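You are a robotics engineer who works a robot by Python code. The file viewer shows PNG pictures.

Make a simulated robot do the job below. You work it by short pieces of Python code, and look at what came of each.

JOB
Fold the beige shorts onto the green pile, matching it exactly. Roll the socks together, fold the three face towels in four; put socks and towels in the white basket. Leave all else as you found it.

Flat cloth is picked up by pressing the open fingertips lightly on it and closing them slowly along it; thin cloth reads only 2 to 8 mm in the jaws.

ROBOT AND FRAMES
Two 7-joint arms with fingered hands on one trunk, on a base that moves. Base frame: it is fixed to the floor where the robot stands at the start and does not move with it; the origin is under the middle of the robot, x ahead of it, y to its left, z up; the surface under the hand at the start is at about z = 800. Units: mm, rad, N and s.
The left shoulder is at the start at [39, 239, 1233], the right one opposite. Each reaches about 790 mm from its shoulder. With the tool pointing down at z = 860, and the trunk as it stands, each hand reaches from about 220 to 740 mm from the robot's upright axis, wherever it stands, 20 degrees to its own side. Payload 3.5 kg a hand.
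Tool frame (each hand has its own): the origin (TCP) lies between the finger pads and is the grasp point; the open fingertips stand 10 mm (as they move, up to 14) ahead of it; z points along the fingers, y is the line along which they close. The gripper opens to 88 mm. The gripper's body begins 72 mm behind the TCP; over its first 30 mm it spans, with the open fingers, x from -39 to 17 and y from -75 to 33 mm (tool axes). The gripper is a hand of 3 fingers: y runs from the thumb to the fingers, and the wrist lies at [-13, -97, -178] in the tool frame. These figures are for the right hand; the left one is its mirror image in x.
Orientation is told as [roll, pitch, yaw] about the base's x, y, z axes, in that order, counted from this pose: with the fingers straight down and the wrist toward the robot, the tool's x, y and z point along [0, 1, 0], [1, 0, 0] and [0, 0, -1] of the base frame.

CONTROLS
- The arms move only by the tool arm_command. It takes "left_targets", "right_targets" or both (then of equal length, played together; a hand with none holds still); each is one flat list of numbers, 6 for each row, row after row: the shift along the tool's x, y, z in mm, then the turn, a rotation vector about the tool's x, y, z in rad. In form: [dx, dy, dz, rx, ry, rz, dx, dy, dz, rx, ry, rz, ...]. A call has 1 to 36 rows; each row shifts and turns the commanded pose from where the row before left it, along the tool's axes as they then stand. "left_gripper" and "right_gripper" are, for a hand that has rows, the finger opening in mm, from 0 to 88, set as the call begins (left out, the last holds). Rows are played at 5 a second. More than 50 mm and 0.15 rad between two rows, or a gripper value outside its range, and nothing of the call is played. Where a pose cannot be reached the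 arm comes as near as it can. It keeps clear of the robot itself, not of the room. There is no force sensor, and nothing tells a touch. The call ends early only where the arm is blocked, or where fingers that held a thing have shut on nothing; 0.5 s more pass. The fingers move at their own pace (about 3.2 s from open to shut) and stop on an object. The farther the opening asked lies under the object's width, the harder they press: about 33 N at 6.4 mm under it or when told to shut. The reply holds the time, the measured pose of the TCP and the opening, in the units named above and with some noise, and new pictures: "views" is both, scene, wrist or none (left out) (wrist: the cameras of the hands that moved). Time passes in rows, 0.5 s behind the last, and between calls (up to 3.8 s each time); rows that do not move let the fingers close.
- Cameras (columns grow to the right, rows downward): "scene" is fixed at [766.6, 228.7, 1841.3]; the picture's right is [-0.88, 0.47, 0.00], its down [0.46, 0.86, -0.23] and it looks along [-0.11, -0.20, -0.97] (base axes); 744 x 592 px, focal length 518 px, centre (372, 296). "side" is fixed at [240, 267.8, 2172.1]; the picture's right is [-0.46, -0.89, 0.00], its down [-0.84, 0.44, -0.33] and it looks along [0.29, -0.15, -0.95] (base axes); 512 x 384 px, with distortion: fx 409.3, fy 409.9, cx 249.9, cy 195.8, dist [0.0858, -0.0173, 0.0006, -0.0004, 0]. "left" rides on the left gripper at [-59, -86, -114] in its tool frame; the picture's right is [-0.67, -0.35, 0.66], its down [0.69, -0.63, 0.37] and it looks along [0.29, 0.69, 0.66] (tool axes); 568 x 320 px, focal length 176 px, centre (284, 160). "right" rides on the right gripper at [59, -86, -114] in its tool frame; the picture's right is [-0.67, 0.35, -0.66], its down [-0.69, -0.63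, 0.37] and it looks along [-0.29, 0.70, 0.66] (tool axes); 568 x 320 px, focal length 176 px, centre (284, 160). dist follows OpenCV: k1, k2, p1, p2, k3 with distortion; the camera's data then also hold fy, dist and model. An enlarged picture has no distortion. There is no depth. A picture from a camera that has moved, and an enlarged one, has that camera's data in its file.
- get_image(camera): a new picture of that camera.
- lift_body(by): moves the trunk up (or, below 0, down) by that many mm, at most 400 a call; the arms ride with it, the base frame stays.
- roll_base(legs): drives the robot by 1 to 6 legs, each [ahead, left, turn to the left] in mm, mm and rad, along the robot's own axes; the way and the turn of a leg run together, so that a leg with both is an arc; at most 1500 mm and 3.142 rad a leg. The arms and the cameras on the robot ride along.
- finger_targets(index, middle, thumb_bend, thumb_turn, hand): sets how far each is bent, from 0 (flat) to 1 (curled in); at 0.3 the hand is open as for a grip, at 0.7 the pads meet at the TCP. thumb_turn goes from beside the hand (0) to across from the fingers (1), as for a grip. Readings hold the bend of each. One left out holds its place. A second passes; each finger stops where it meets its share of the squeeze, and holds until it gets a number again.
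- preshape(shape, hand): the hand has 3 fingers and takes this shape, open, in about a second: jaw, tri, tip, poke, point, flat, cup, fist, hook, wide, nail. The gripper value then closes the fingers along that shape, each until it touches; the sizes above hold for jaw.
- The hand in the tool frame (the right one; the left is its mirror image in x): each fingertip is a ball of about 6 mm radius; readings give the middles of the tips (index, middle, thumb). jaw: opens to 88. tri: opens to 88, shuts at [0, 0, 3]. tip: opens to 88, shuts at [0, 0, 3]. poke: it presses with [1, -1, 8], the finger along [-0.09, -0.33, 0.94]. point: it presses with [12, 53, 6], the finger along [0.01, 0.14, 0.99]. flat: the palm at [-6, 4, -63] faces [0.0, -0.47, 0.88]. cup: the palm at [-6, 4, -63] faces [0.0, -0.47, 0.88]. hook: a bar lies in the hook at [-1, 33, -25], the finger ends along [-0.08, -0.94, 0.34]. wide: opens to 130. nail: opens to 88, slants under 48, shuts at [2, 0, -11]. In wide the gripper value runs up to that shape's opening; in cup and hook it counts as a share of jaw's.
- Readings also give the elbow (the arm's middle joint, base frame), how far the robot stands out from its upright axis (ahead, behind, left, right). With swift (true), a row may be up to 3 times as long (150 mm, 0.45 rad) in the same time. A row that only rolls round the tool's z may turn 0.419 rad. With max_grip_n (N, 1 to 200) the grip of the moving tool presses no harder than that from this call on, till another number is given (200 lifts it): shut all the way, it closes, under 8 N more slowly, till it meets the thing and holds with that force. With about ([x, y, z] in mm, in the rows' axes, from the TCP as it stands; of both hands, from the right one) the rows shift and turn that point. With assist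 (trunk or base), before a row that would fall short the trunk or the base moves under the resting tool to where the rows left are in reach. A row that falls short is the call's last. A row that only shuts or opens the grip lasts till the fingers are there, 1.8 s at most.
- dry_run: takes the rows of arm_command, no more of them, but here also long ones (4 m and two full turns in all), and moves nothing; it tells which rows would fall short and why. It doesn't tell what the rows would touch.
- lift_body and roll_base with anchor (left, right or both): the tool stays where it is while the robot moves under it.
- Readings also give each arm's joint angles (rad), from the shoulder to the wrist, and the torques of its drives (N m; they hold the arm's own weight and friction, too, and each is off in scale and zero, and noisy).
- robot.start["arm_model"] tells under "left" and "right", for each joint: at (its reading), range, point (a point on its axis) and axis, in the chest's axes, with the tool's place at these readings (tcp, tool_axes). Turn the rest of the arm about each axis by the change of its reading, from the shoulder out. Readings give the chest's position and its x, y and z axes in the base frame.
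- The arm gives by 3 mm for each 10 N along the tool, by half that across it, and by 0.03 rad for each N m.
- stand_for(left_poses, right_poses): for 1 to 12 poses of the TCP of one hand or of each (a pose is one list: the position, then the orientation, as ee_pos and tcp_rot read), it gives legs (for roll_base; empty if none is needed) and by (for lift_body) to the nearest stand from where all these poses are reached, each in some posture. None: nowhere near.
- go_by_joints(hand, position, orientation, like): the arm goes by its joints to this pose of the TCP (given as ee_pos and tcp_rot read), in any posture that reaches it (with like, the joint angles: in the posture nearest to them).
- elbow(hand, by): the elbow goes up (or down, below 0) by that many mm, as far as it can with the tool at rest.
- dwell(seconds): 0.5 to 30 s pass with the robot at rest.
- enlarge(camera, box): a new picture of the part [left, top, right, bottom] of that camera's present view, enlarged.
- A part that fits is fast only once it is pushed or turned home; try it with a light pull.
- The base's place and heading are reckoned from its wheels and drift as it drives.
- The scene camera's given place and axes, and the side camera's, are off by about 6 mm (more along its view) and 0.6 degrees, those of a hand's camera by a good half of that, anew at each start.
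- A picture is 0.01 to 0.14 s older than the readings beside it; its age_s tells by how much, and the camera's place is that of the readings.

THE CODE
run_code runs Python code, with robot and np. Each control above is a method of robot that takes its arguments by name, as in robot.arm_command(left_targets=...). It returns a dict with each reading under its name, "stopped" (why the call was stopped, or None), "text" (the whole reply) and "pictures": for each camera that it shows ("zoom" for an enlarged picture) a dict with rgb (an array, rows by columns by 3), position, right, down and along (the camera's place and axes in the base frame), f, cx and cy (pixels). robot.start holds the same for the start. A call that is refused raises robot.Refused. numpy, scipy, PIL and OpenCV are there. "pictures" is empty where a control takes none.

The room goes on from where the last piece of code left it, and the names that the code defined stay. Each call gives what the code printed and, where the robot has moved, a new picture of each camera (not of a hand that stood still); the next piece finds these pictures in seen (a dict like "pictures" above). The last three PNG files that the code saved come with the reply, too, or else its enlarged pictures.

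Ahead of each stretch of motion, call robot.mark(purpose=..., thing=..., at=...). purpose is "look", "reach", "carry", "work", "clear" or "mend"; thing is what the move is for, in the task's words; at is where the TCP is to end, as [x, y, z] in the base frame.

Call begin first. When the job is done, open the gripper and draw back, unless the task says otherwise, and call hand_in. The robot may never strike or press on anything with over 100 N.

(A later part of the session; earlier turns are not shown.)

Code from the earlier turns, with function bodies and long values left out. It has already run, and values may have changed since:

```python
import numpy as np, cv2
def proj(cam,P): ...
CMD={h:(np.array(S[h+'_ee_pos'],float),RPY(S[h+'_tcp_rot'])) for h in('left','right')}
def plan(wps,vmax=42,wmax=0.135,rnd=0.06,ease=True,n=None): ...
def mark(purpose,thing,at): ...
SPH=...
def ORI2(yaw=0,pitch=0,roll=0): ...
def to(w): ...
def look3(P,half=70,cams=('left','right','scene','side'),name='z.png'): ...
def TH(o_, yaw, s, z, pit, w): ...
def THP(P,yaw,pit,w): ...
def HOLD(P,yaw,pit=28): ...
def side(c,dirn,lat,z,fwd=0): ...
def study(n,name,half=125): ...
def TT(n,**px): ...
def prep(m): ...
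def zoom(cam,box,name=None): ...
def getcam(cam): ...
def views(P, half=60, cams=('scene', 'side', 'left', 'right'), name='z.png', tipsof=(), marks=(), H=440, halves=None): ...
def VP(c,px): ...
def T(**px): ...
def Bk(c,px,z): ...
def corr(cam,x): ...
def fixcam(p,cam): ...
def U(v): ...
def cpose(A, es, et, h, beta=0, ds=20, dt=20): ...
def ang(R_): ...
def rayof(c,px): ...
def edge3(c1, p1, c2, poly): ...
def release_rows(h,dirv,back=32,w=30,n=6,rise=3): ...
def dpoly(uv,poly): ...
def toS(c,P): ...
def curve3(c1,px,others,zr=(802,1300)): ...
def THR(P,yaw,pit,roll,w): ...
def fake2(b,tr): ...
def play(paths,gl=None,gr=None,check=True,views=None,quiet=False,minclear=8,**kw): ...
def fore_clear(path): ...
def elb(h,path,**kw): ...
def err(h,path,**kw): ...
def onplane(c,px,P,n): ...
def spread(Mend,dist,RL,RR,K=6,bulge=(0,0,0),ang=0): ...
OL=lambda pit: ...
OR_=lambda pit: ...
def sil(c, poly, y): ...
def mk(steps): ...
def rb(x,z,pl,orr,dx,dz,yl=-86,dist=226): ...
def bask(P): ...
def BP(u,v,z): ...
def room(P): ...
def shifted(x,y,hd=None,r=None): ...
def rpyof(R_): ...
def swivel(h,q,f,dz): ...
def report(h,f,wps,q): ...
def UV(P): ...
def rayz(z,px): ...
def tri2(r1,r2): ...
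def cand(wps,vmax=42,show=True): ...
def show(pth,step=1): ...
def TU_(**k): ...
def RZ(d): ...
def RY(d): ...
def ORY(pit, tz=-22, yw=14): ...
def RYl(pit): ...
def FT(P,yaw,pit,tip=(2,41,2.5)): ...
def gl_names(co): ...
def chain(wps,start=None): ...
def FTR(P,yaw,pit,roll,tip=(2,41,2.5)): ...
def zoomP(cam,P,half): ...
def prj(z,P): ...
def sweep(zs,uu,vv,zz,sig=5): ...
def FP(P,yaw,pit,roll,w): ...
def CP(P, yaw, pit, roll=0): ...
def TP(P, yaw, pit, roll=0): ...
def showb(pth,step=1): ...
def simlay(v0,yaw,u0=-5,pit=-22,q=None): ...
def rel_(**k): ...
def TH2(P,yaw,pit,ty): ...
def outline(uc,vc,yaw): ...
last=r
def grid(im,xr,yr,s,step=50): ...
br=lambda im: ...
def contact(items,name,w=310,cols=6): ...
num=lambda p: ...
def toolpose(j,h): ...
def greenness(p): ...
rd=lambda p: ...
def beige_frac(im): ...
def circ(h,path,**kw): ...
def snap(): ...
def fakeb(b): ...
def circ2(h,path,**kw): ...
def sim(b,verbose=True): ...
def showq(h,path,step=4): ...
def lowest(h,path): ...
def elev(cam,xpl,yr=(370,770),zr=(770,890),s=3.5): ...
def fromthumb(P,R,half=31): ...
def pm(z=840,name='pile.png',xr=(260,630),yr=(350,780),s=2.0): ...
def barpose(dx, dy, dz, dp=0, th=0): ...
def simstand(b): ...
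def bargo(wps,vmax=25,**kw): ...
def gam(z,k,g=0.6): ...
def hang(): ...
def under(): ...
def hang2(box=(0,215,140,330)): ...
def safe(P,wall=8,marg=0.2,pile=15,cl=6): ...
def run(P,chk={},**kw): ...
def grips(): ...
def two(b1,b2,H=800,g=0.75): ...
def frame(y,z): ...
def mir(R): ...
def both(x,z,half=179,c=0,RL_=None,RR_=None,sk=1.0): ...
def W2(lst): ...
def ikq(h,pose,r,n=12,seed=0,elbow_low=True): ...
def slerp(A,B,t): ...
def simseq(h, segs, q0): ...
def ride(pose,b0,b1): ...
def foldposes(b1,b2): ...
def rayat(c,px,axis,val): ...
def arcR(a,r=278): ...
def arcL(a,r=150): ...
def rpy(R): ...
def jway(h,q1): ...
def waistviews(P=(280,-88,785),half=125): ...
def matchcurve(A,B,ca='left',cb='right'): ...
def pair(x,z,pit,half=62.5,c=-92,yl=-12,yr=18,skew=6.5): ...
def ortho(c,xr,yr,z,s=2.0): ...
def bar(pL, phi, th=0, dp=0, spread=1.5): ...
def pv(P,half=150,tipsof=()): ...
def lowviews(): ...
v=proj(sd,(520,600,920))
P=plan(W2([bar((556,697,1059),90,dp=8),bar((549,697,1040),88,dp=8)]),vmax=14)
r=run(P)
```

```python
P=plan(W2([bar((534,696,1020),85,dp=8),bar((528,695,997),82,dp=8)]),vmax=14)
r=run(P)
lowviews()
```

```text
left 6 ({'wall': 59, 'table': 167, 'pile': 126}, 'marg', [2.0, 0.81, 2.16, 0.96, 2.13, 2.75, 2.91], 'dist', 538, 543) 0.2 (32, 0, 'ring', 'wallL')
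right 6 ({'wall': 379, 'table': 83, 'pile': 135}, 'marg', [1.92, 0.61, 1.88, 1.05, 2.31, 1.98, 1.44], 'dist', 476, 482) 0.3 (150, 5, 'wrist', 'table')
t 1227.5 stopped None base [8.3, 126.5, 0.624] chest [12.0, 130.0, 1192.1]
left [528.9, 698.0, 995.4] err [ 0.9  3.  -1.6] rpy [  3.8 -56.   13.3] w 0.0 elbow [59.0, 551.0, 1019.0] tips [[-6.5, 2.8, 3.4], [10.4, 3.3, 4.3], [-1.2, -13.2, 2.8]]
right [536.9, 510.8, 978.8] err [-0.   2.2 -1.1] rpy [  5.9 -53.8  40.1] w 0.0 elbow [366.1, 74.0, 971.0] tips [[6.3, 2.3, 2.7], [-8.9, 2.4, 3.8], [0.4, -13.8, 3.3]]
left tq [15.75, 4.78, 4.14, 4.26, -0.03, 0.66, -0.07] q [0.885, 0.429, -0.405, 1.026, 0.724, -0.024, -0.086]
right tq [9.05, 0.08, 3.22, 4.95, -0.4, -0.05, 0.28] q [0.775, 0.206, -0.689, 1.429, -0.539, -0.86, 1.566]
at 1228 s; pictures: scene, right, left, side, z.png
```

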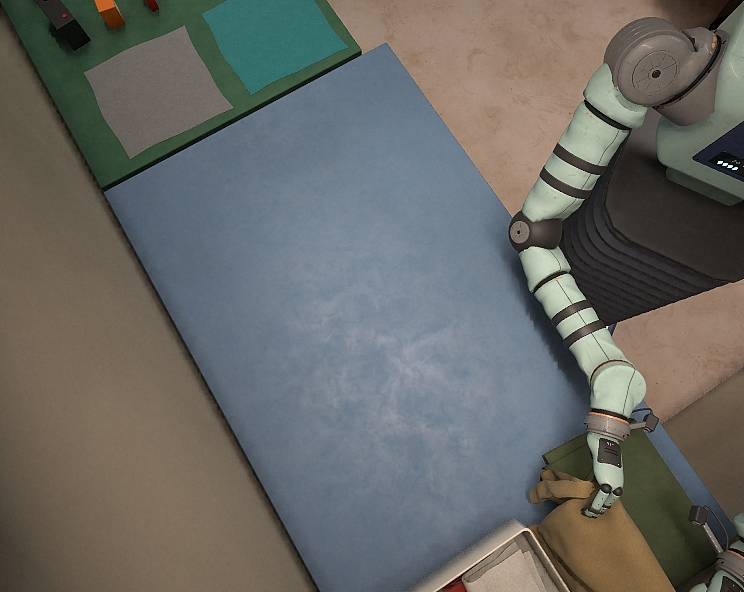

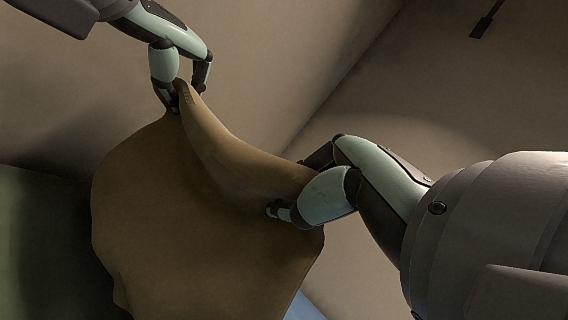

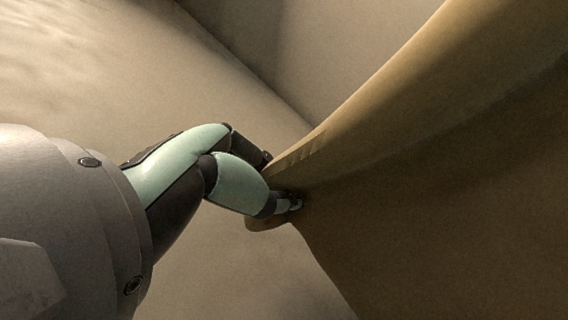

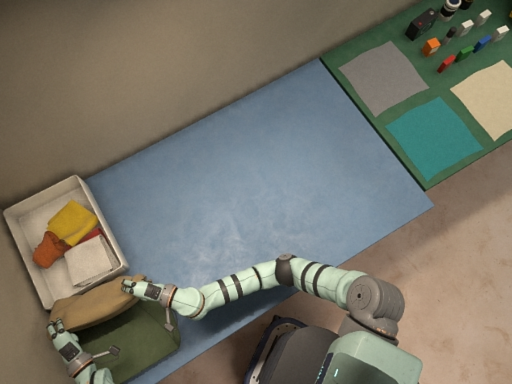

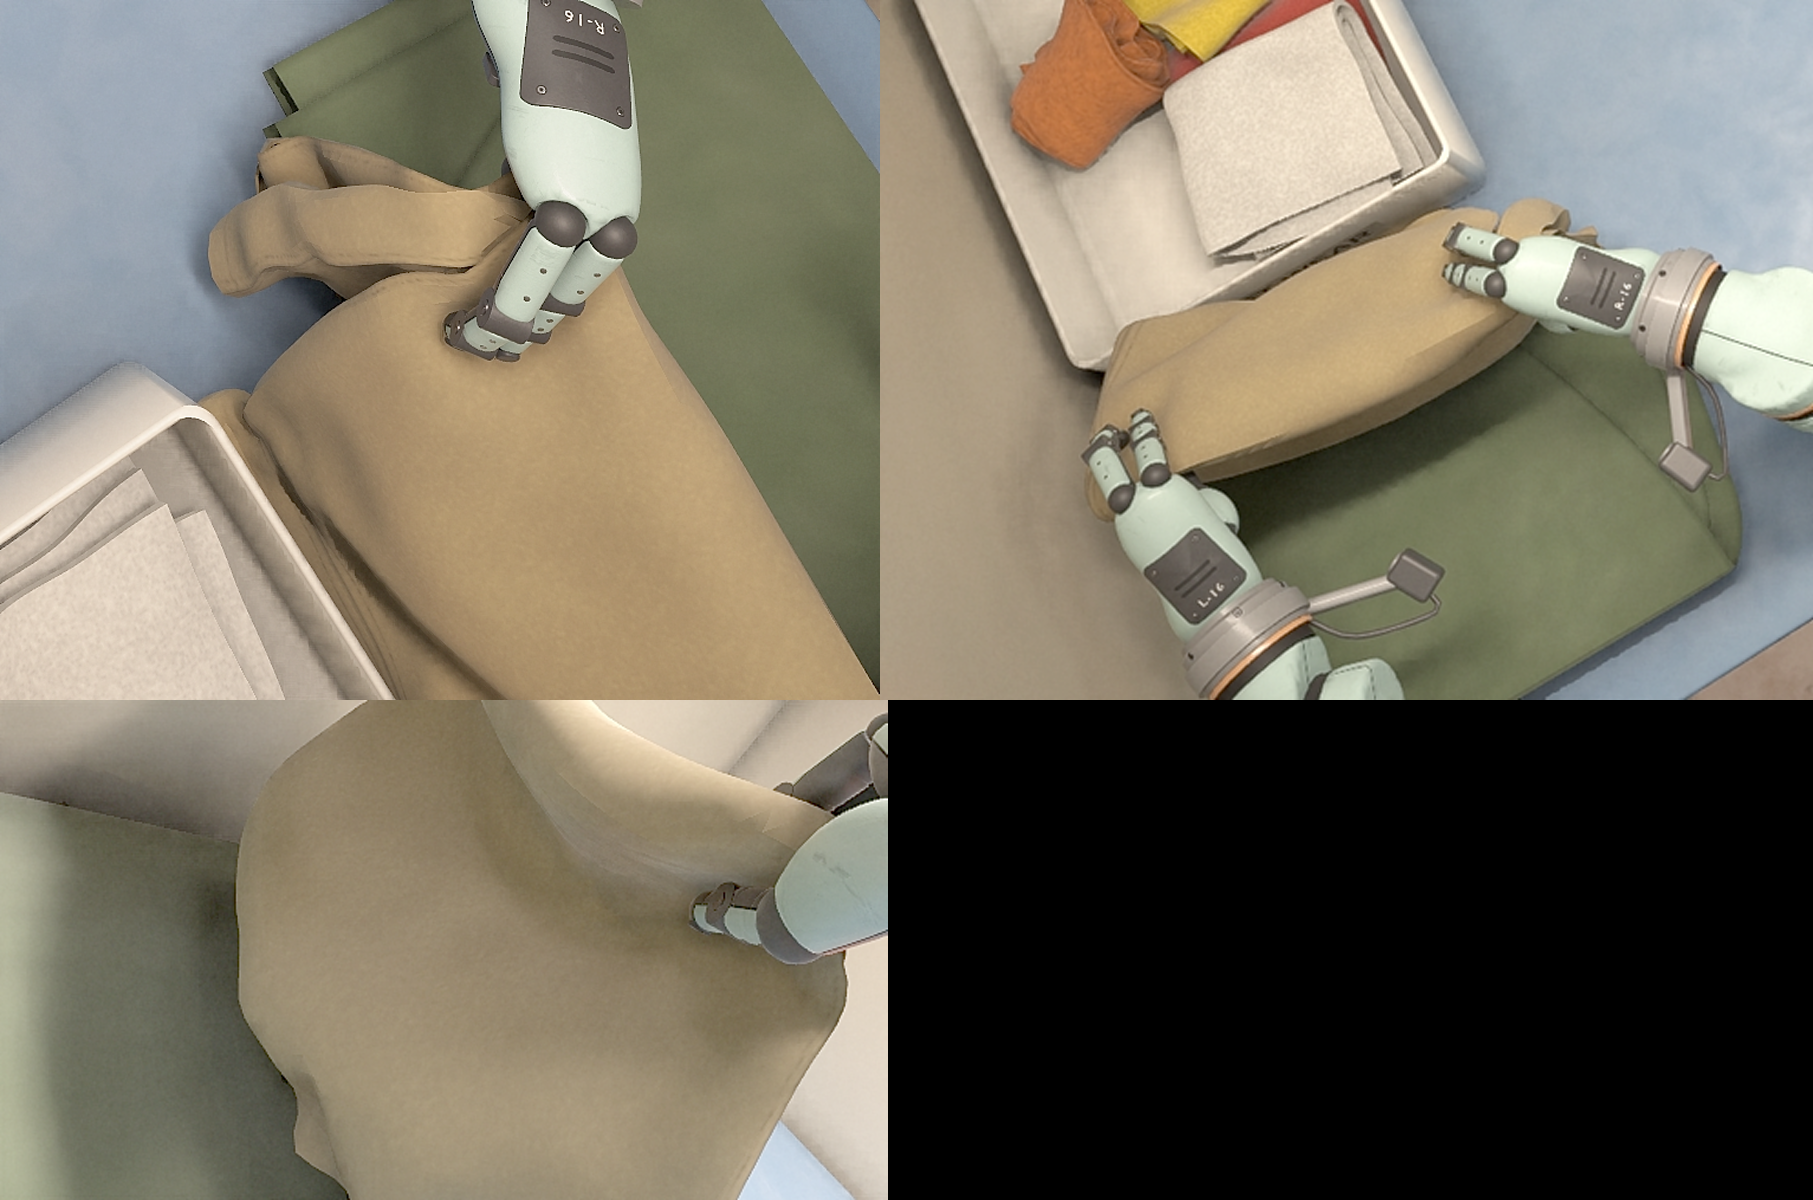

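```python
P=plan(W2([bar((500,695,974),70,dp=6),bar((470,694,947),58,dp=5)]),vmax=18)
r=run(P)
lowviews()
```

```text
left 6 ({'wall': 49, 'table': 140, 'pile': 105}, 'marg', [1.84, 0.83, 2.13, 1.0, 2.14, 2.72, 2.89], 'dist', 522, 539) 0.3 (31, 5, 'ring', 'wallL')
right 6 ({'wall': 381, 'table': 71, 'pile': 120}, 'marg', [1.8, 0.53, 1.8, 1.09, 2.0, 1.99, 1.22], 'dist', 482, 488) 0.1 (93, 5, 'wrist', 'table')
t 1229.3 stopped None base [8.4, 126.5, 0.624] chest [11.5, 129.9, 1192.1]
left [470.3, 696.2, 945.4] err [ 0.3  2.2 -1.6] rpy [  3.4 -59.   13.5] w 0.0 elbow [1.0, 553.0, 986.0] tips [[-5.0, 3.7, 3.9], [10.4, 3.3, 4.3], [-1.2, -13.2, 2.8]]
right [485.6, 509.8, 931.8] err [-0.2  2.2 -1.4] rpy [  6.3 -56.9  39.8] w 0.0 elbow [329.0, 68.0, 945.0] tips [[6.3, 2.3, 2.7], [-8.9, 2.4, 3.8], [0.4, -13.8, 3.3]]
left tq [13.77, 4.45, 3.98, 4.08, 0.06, 0.67, -0.04] q [0.688, 0.51, -0.447, 1.166, 0.693, 0.148, -0.106]
right tq [8.05, -0.69, 3.01, 5.53, -0.34, -0.14, 0.21] q [0.658, 0.126, -0.773, 1.393, -0.852, -0.885, 1.789]
at 1229 s; pictures: scene, right, left, side, z.png
```

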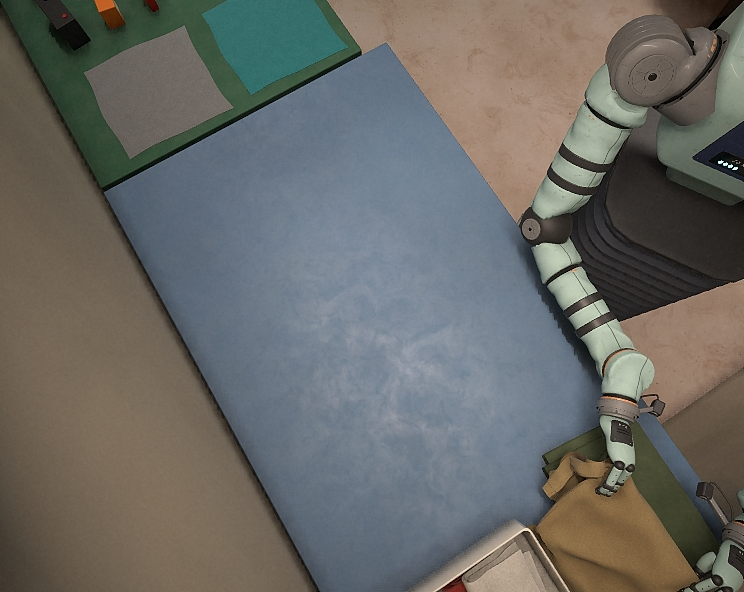

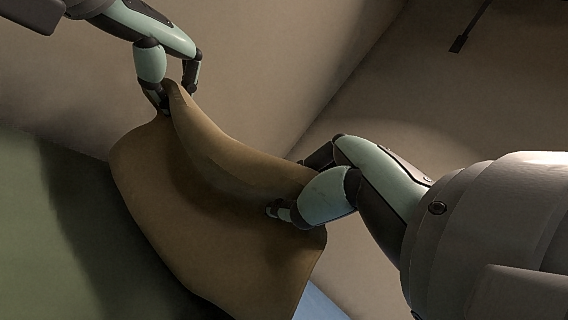

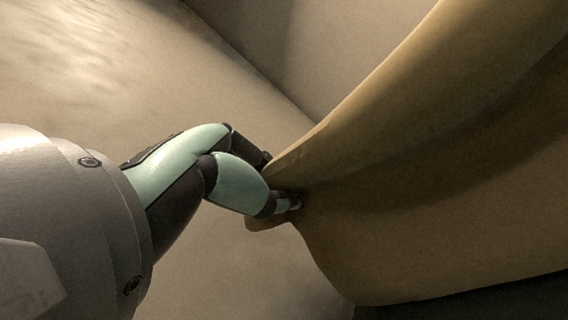

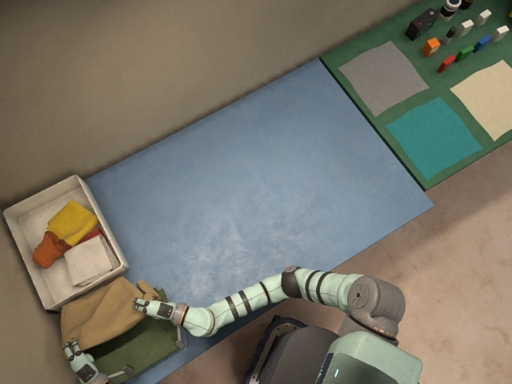

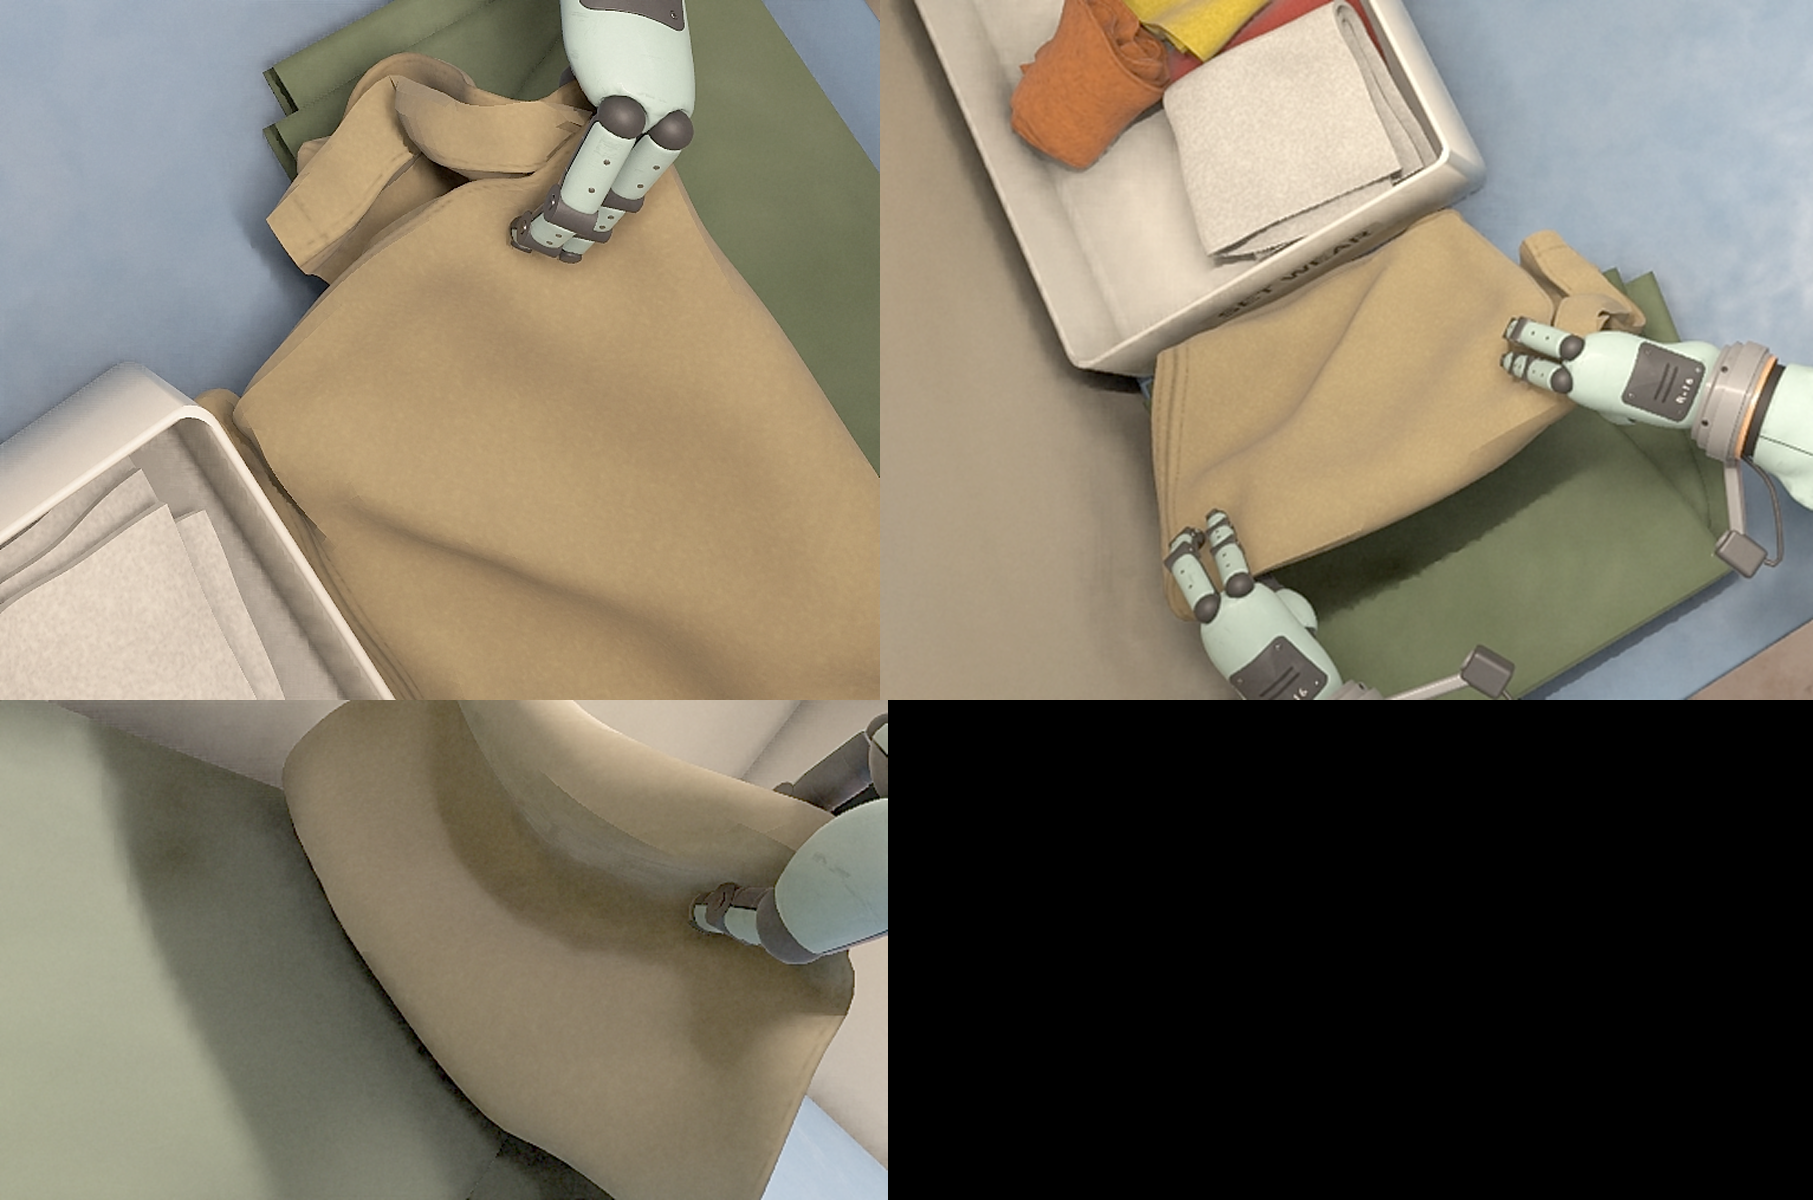

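```python
pm(z=835,xr=(260,660),yr=(380,780),s=2.2)
```

```text
at 1229 s; pictures: pile.png
```

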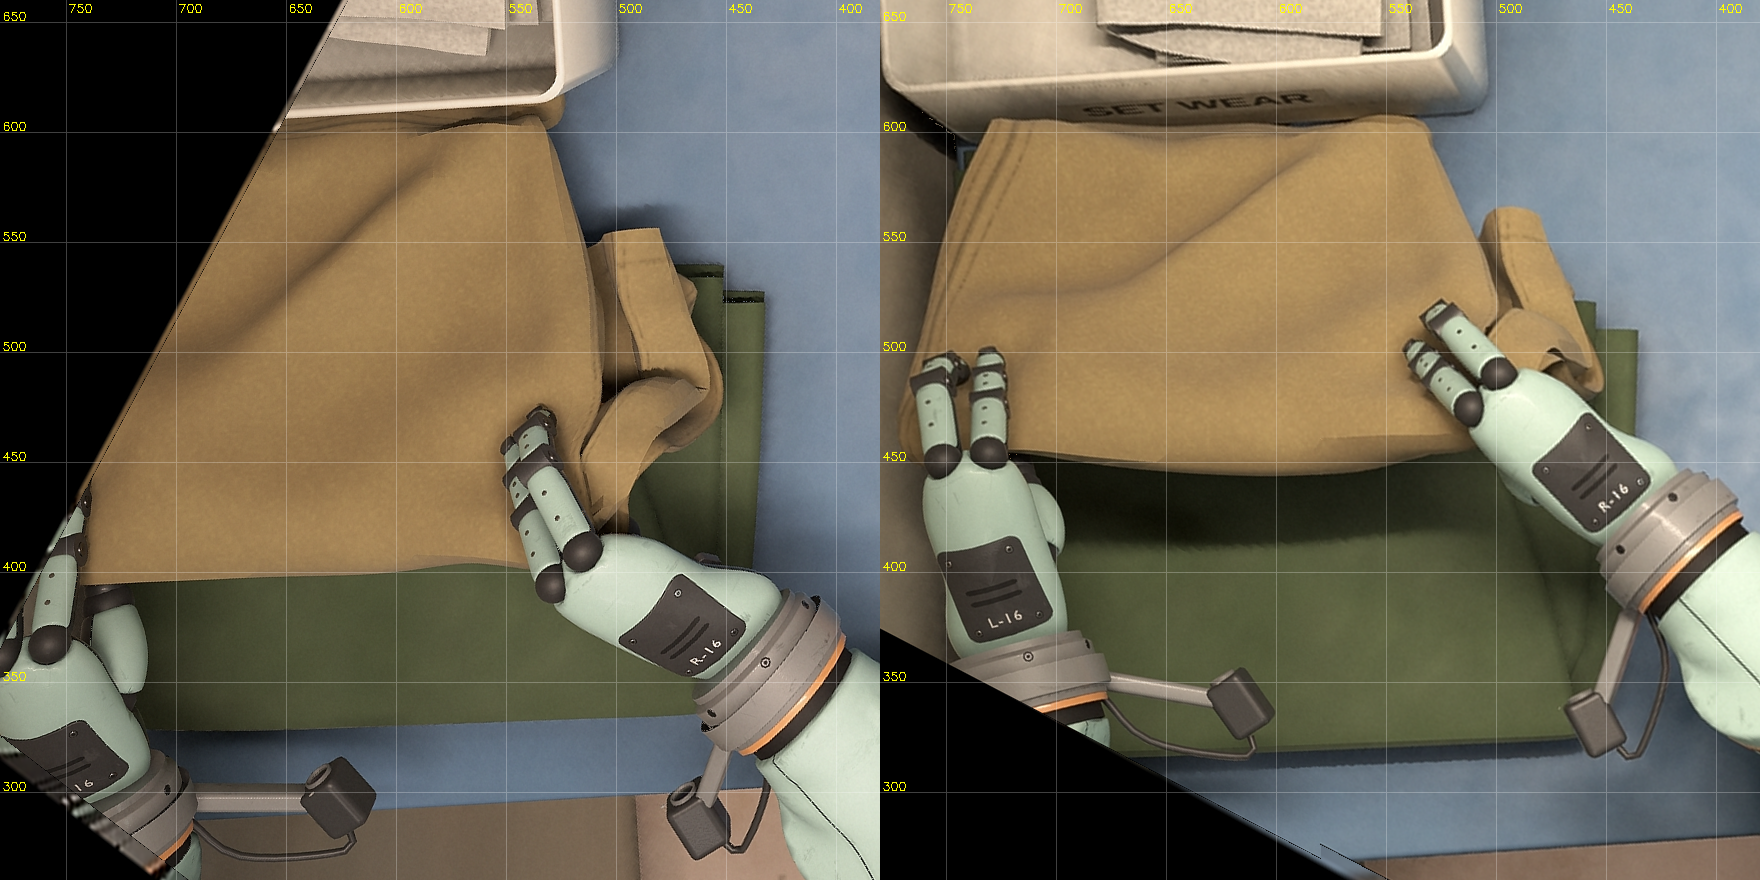

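```python
P=plan(W2([bar((435,695,917),43,dp=4),bar((385,697,882),22,dp=3)]),vmax=20)
r=run(P)
pm(z=835,xr=(260,660),yr=(380,780),s=2.2)
```

```text
left 8 ({'wall': 41, 'table': 135, 'pile': 104}, 'marg', [1.63, 0.91, 2.05, 1.13, 2.18, 2.45, 2.89], 'dist', 511, 522) 0.2 (24, 7, 'ring', 'wallL')
right 8 ({'wall': 380, 'table': 61, 'pile': 119}, 'marg', [1.7, 0.41, 1.66, 1.12, 1.73, 1.86, 0.96], 'dist', 488, 506) 0.3 (31, 7, 'wrist', 'table')
t 1232.0 stopped None base [8.3, 126.5, 0.624] chest [10.5, 129.8, 1192.1]
left [385.2, 699.5, 880.8] err [ 0.2  2.5 -1.2] rpy [  3.7 -61.2  13.2] w 0.0 elbow [-70.0, 553.0, 967.0] tips [[-5.0, 3.7, 3.9], [10.4, 3.3, 4.3], [-1.2, -13.2, 2.8]]
right [408.6, 513.0, 876.0] err [ 0.9  2.4 -1.3] rpy [  6. -59.  40.] w 0.0 elbow [278.0, 74.0, 924.0] tips [[6.3, 2.3, 2.7], [-8.9, 2.4, 3.8], [0.4, -13.8, 3.3]]
left tq [10.92, 5.07, 4.65, 3.71, 0.05, 0.66, -0.08] q [0.48, 0.628, -0.52, 1.236, 0.606, 0.422, -0.101]
right tq [6.73, -2.13, 1.97, 5.65, -0.35, -0.2, 0.23] q [0.546, -0.005, -0.892, 1.267, -1.147, -0.993, 2.042]
at 1232 s; pictures: scene, right, left, side, pile.png
```

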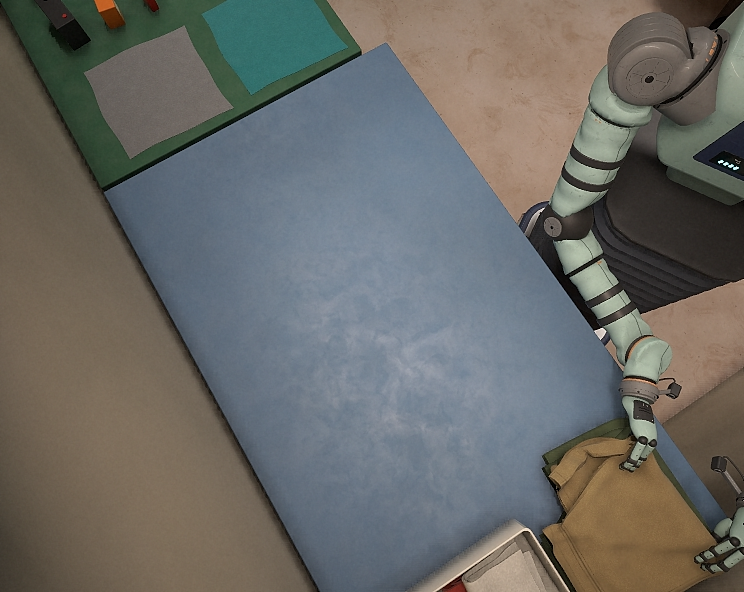

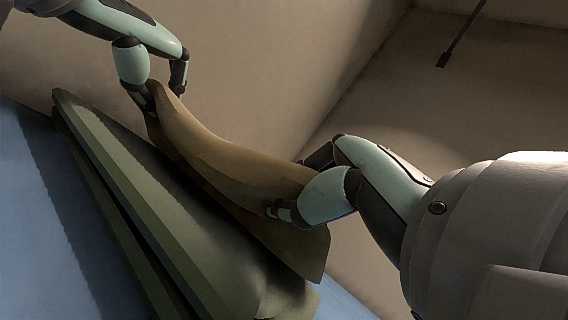

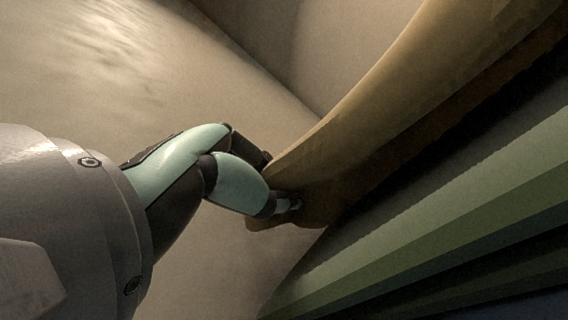

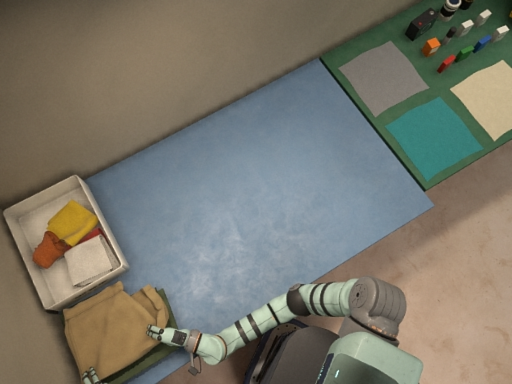

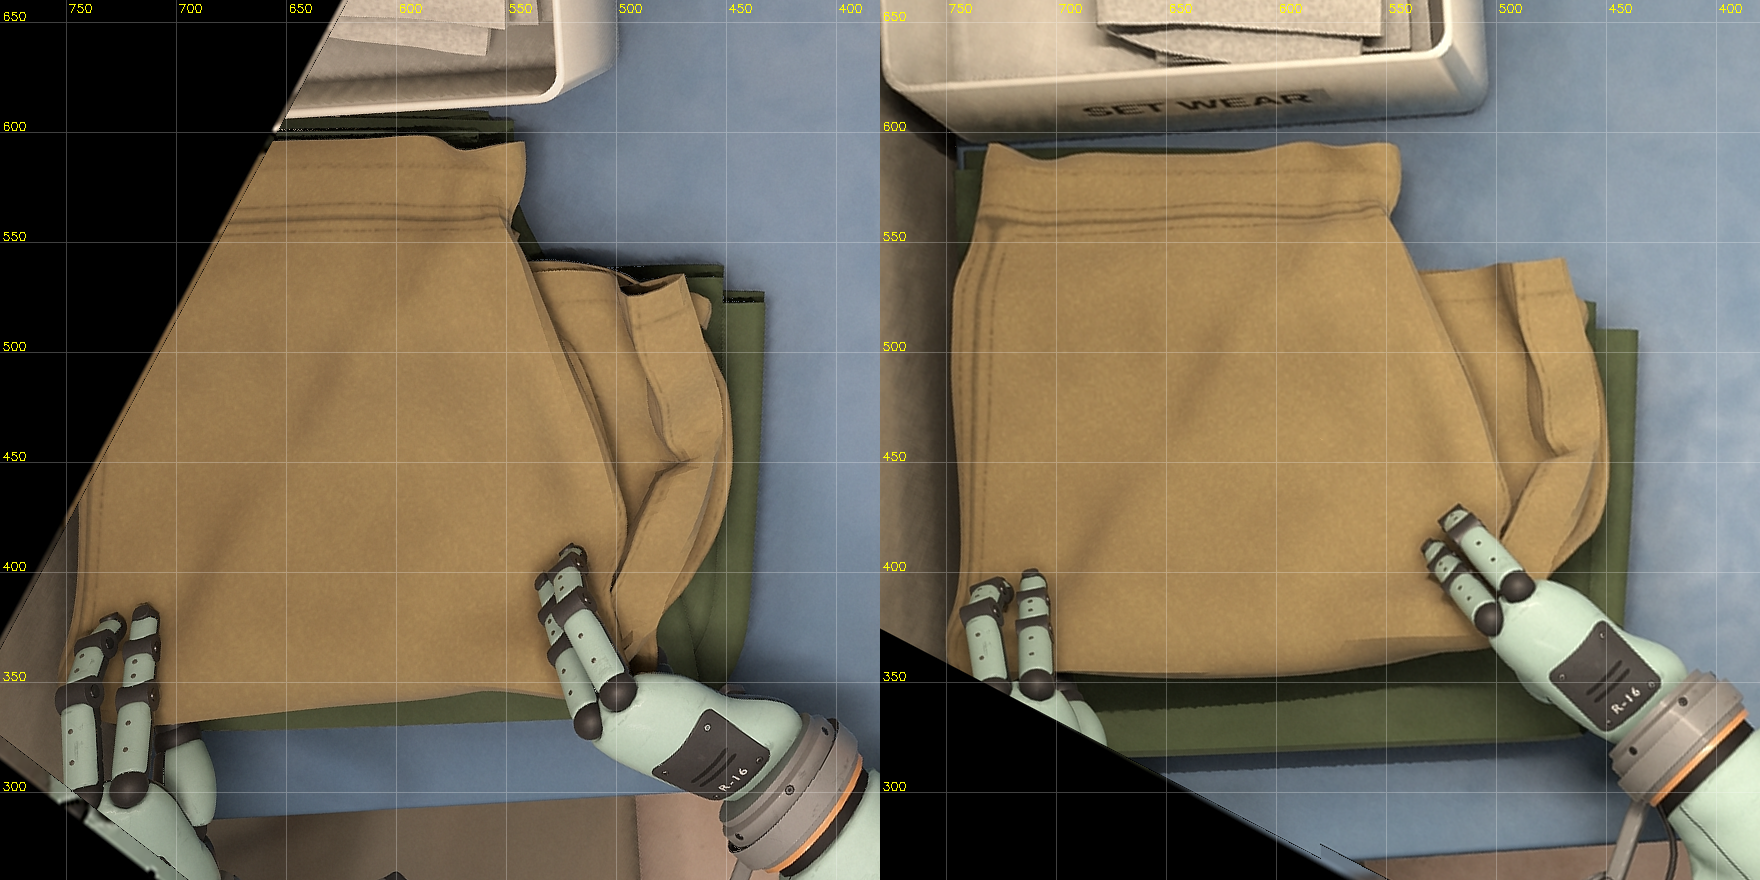

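```python
for yawL,pL,pitR in [(13,62,58),(18,61,58),(20,60,57)]:
    w1={'left':(np.array([378,704,874.]),ORI2((13+yawL)/2,61,4)),'right':(np.array([403,517.5,871.]),ORI2(40,58.5,6))}
    w2={'left':(np.array([368,705,854.]),ORI2(yawL,pL,4)),'right':(np.array([392,518.5,855.]),ORI2(40,pitR,6))}
    P=plan(W2([w1,w2]),vmax=10)
    try: safe(P)
    except Exception as e: print(e)
views((370,610,860),half=130)
```

```text
left 6 ({'wall': 41, 'table': 134, 'pile': 110}, 'marg', [1.63, 1.03, 1.98, 1.09, 2.26, 2.28, 2.9], 'dist', 513, 527) 0.2 (15, 5, 'ring', 'wallL')
right 6 ({'wall': 377, 'table': 56, 'pile': 108}, 'marg', [1.7, 0.35, 1.65, 1.13, 1.67, 1.84, 0.88], 'dist', 508, 522) 0.1 (18, 5, 'wrist', 'table')
left 6 ({'wall': 41, 'table': 133, 'pile': 107}, 'marg', [1.57, 0.95, 2.05, 1.16, 2.26, 2.41, 2.8], 'dist', 512, 518) 0.2 (16, 5, 'cam', 'table')
right 6 ({'wall': 377, 'table': 56, 'pile': 108}, 'marg', [1.7, 0.35, 1.65, 1.13, 1.67, 1.84, 0.88], 'dist', 508, 522) 0.1 (18, 5, 'wrist', 'table')
left 6 ({'wall': 41, 'table': 133, 'pile': 107}, 'marg', [1.55, 0.91, 2.06, 1.19, 2.25, 2.45, 2.75], 'dist', 512, 514) 0.2 (16, 5, 'cam', 'table')
right 6 ({'wall': 377, 'table': 57, 'pile': 110}, 'marg', [1.7, 0.35, 1.66, 1.14, 1.7, 1.85, 0.91], 'dist', 508, 520) 0.1 (21, 5, 'wrist', 'table')
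at 1232 s; pictures: z.png
```

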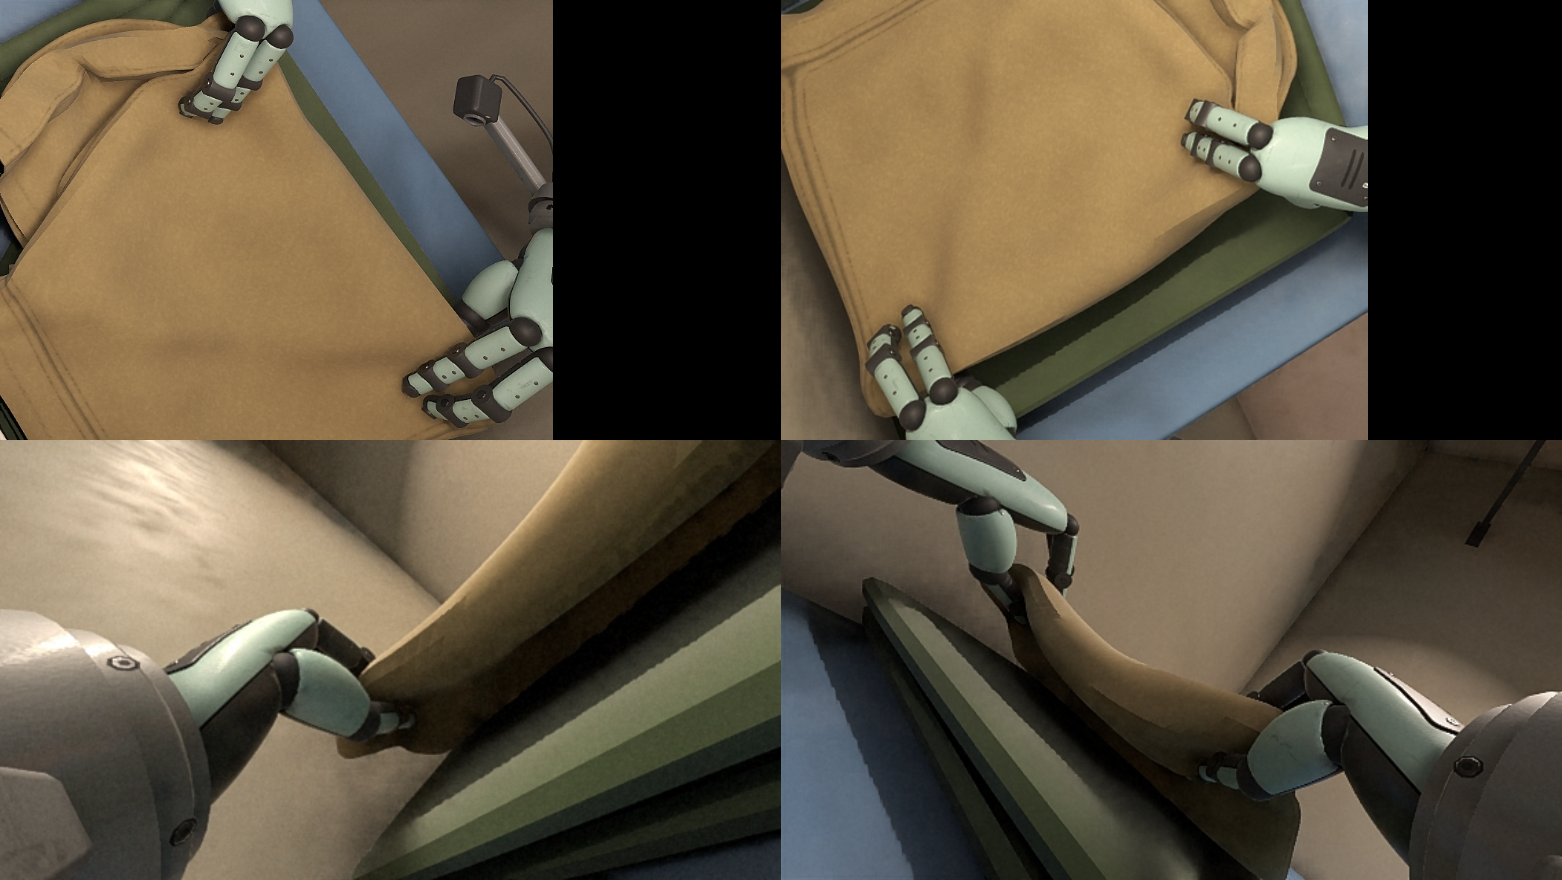

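```python
mark('carry','beige shorts',(367,704,855))
w1={'left':(np.array([378,704,876.]),ORI2(15,61,4)),'right':(np.array([403,517.5,873.]),ORI2(40,58.5,6))}
w2={'left':(np.array([367,704,856.]),ORI2(16,61,4)),'right':(np.array([391,517.5,857.]),ORI2(40,58,6))}
P=plan(W2([w1,w2]),vmax=8)
r=run(P)
pm(z=840,xr=(260,660),yr=(380,780),s=2.2)
```

```text
left 7 ({'wall': 41, 'table': 135, 'pile': 109}, 'marg', [1.59, 0.99, 2.05, 1.16, 2.26, 2.38, 2.85], 'dist', 512, 519) 0.1 (20, 6, 'cam', 'table')
right 7 ({'wall': 377, 'table': 57, 'pile': 110}, 'marg', [1.69, 0.35, 1.65, 1.14, 1.68, 1.84, 0.89], 'dist', 508, 520) 0.1 (20, 6, 'wrist', 'table')
t 1233.6 stopped None base [8.4, 126.5, 0.624] chest [10.8, 129.6, 1191.6]
left [367.7, 705.9, 854.5] err [ 0.7  1.9 -1.5] rpy [  3.4 -61.3  16.3] w 0.0 elbow [-76.0, 542.0, 957.0] tips [[-5.0, 3.7, 3.9], [10.4, 3.3, 4.3], [-1.2, -13.2, 2.8]]
right [392.8, 519.5, 855.8] err [ 1.8  2.  -1.2] rpy [  5.7 -58.   40.2] w 0.0 elbow [278.0, 85.0, 929.0] tips [[6.3, 2.3, 2.7], [-8.9, 2.4, 3.8], [0.4, -13.8, 3.3]]
left tq [9.36, 6.2, 4.19, 2.9, 0.02, 0.47, -0.17] q [0.438, 0.597, -0.501, 1.187, 0.578, 0.494, -0.143]
right tq [6.56, -3.03, 2.13, 5.28, -0.33, -0.2, 0.24] q [0.583, -0.026, -0.972, 1.18, -1.101, -1.079, 2.131]
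at 1234 s; pictures: scene, right, left, side, pile.png
```

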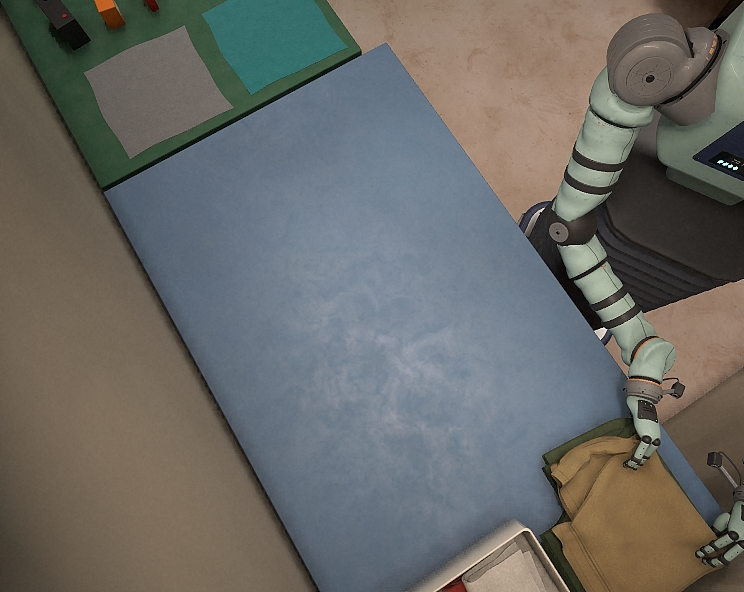

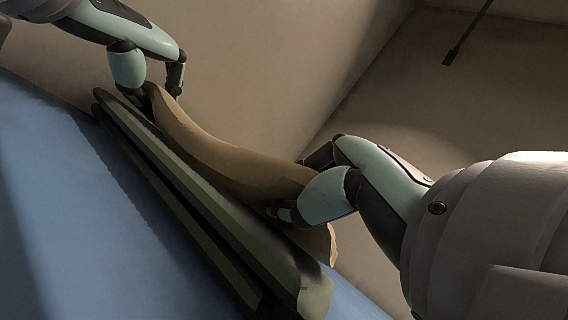

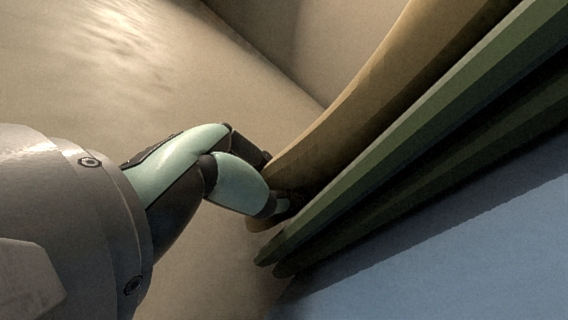

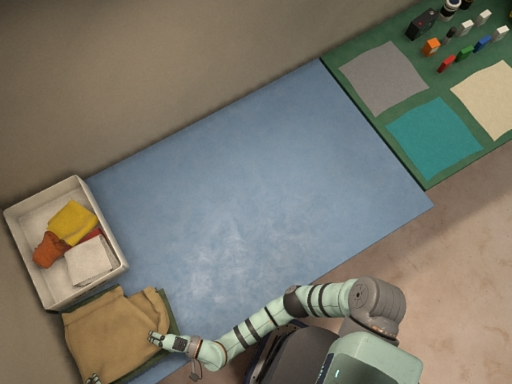

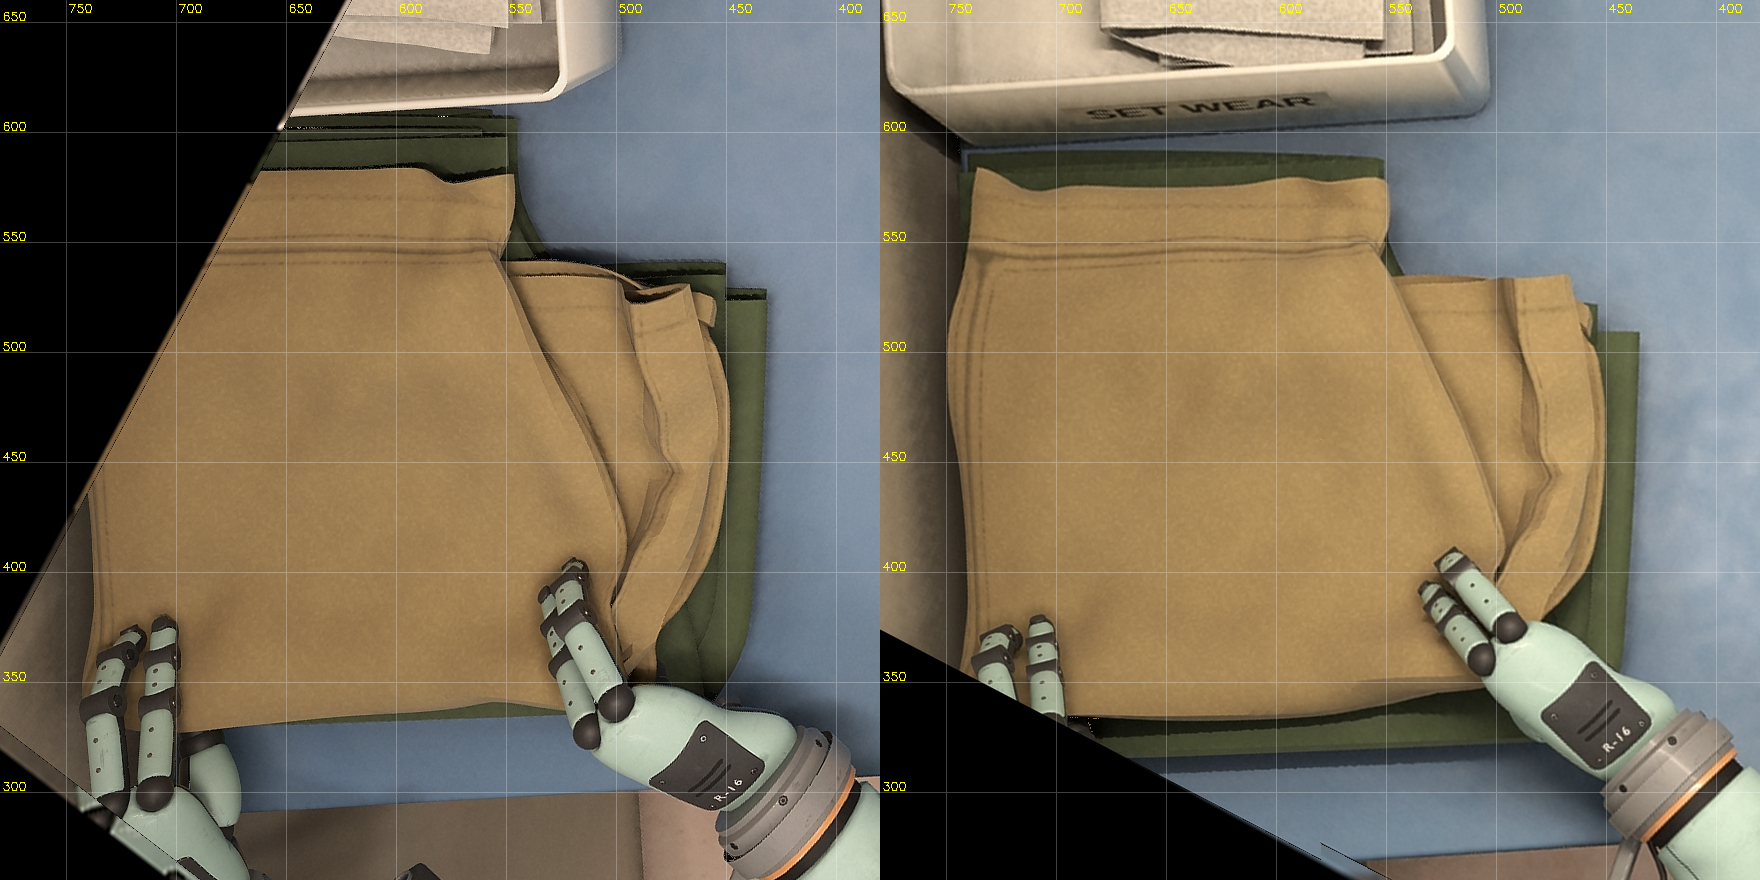

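```python
u=proj(getcam('scene'),(440,480,845)); v=proj(getcam('side'),(440,480,845)); print(u,v)
two([int(u[0]-62),int(u[1]-55),int(u[0]+62),int(u[1]+55)],[int(v[0]-42),int(v[1]-42),int(v[0]+42),int(v[1]+42)],880)
```

```text
[597.36123381 456.34121959] [157.99937972 315.38051482]
at 1234 s; pictures: none, as the robot has not moved
```

```python
two([int(u[0]-62),int(u[1]-55),int(u[0]+62),int(u[1]+55)],[int(v[0]-42),int(v[1]-42),int(v[0]+42),int(v[1]+42)],700)
import os; print(os.path.getsize('z.png'))
```

```text
1330974
at 1234 s; pictures: z.png
```

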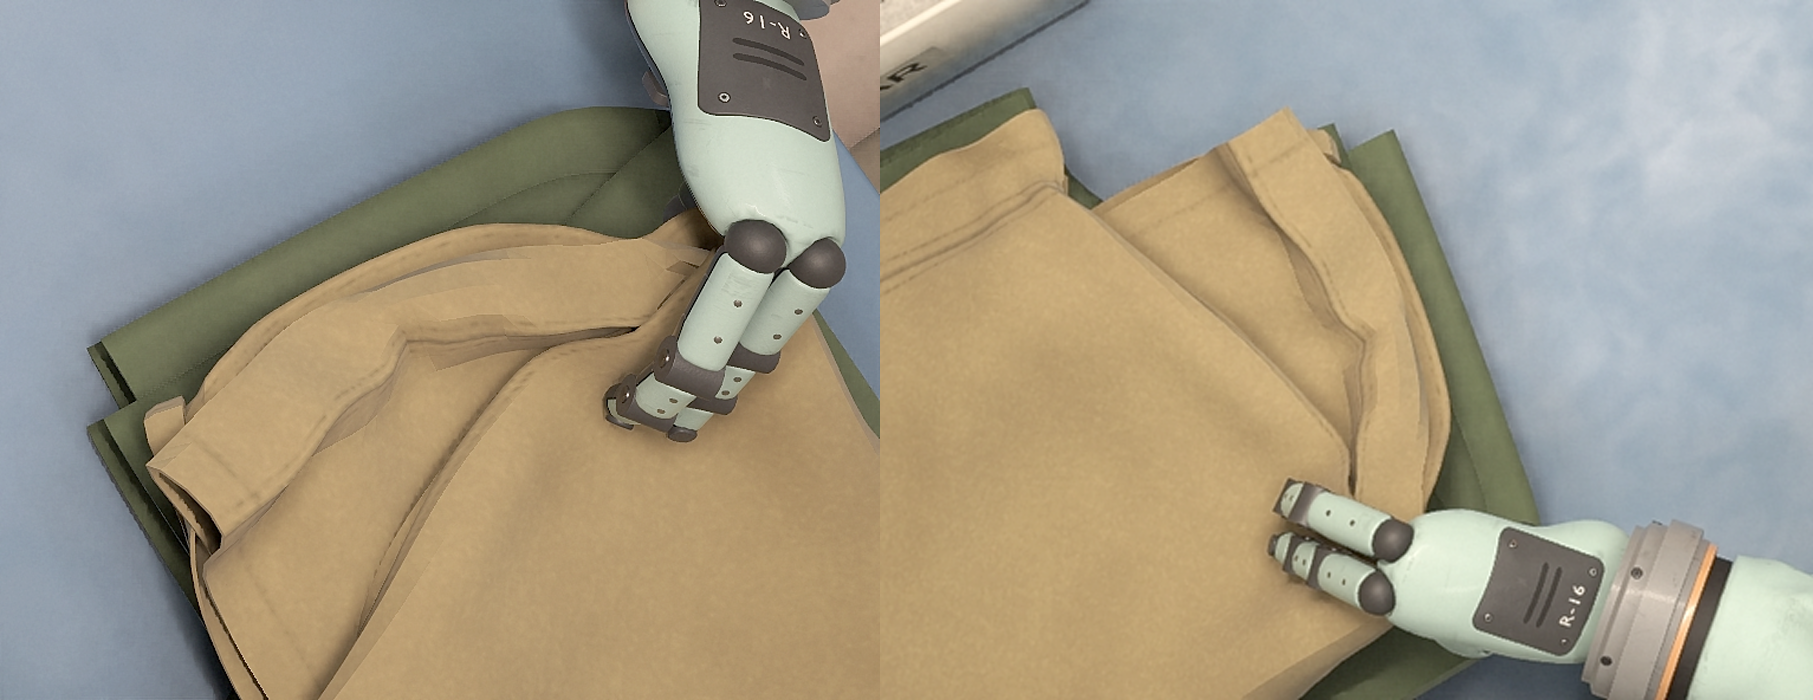

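```python
print(SPH)
pR,RR=CMD['right']
d=np.array([-np.cos(np.radians(48)),-np.sin(np.radians(48)),0])
P={'right':[(pR+[0,0,1.5],RR),(pR+[0,0,3],RR),(pR+[0,0,4],RR),(pR+[0,0,5],RR),(pR+[0,0,5],RR)]}
for s,dz in [(4,5),(12,5),(24,5),(38,5),(52,6),(66,8),(78,11),(86,15)]: P['right'].append((pR+d*s+[0,0,dz],RR))
try: safe(P)
except Exception as e: print(e)
print(P['right'][-1][0])
```

```text
{'cam': ((59, -86, -114), 22), 'wrist': ((-13, -97, -178), 55), 'ring': ((-11, -58, -128), 45), 'palm': ((-11, -20, -85), 30), 'knuckle': ((-10, 25, -60), 15), 'thumb': ((0, -45, -45), 14), 'thumbbase': ((-8, -55, -80), 20)}
right 13 ({'wall': 377, 'table': 57, 'pile': 111}, 'marg', [1.51, 0.38, 1.51, 0.95, 1.76, 1.7, 0.87], 'dist', 458, 519) 0.3 (22, 0, 'wrist', 'table')
[333.45476785 453.58954501 872.        ]
at 1234 s; pictures: none, as the robot has not moved
```

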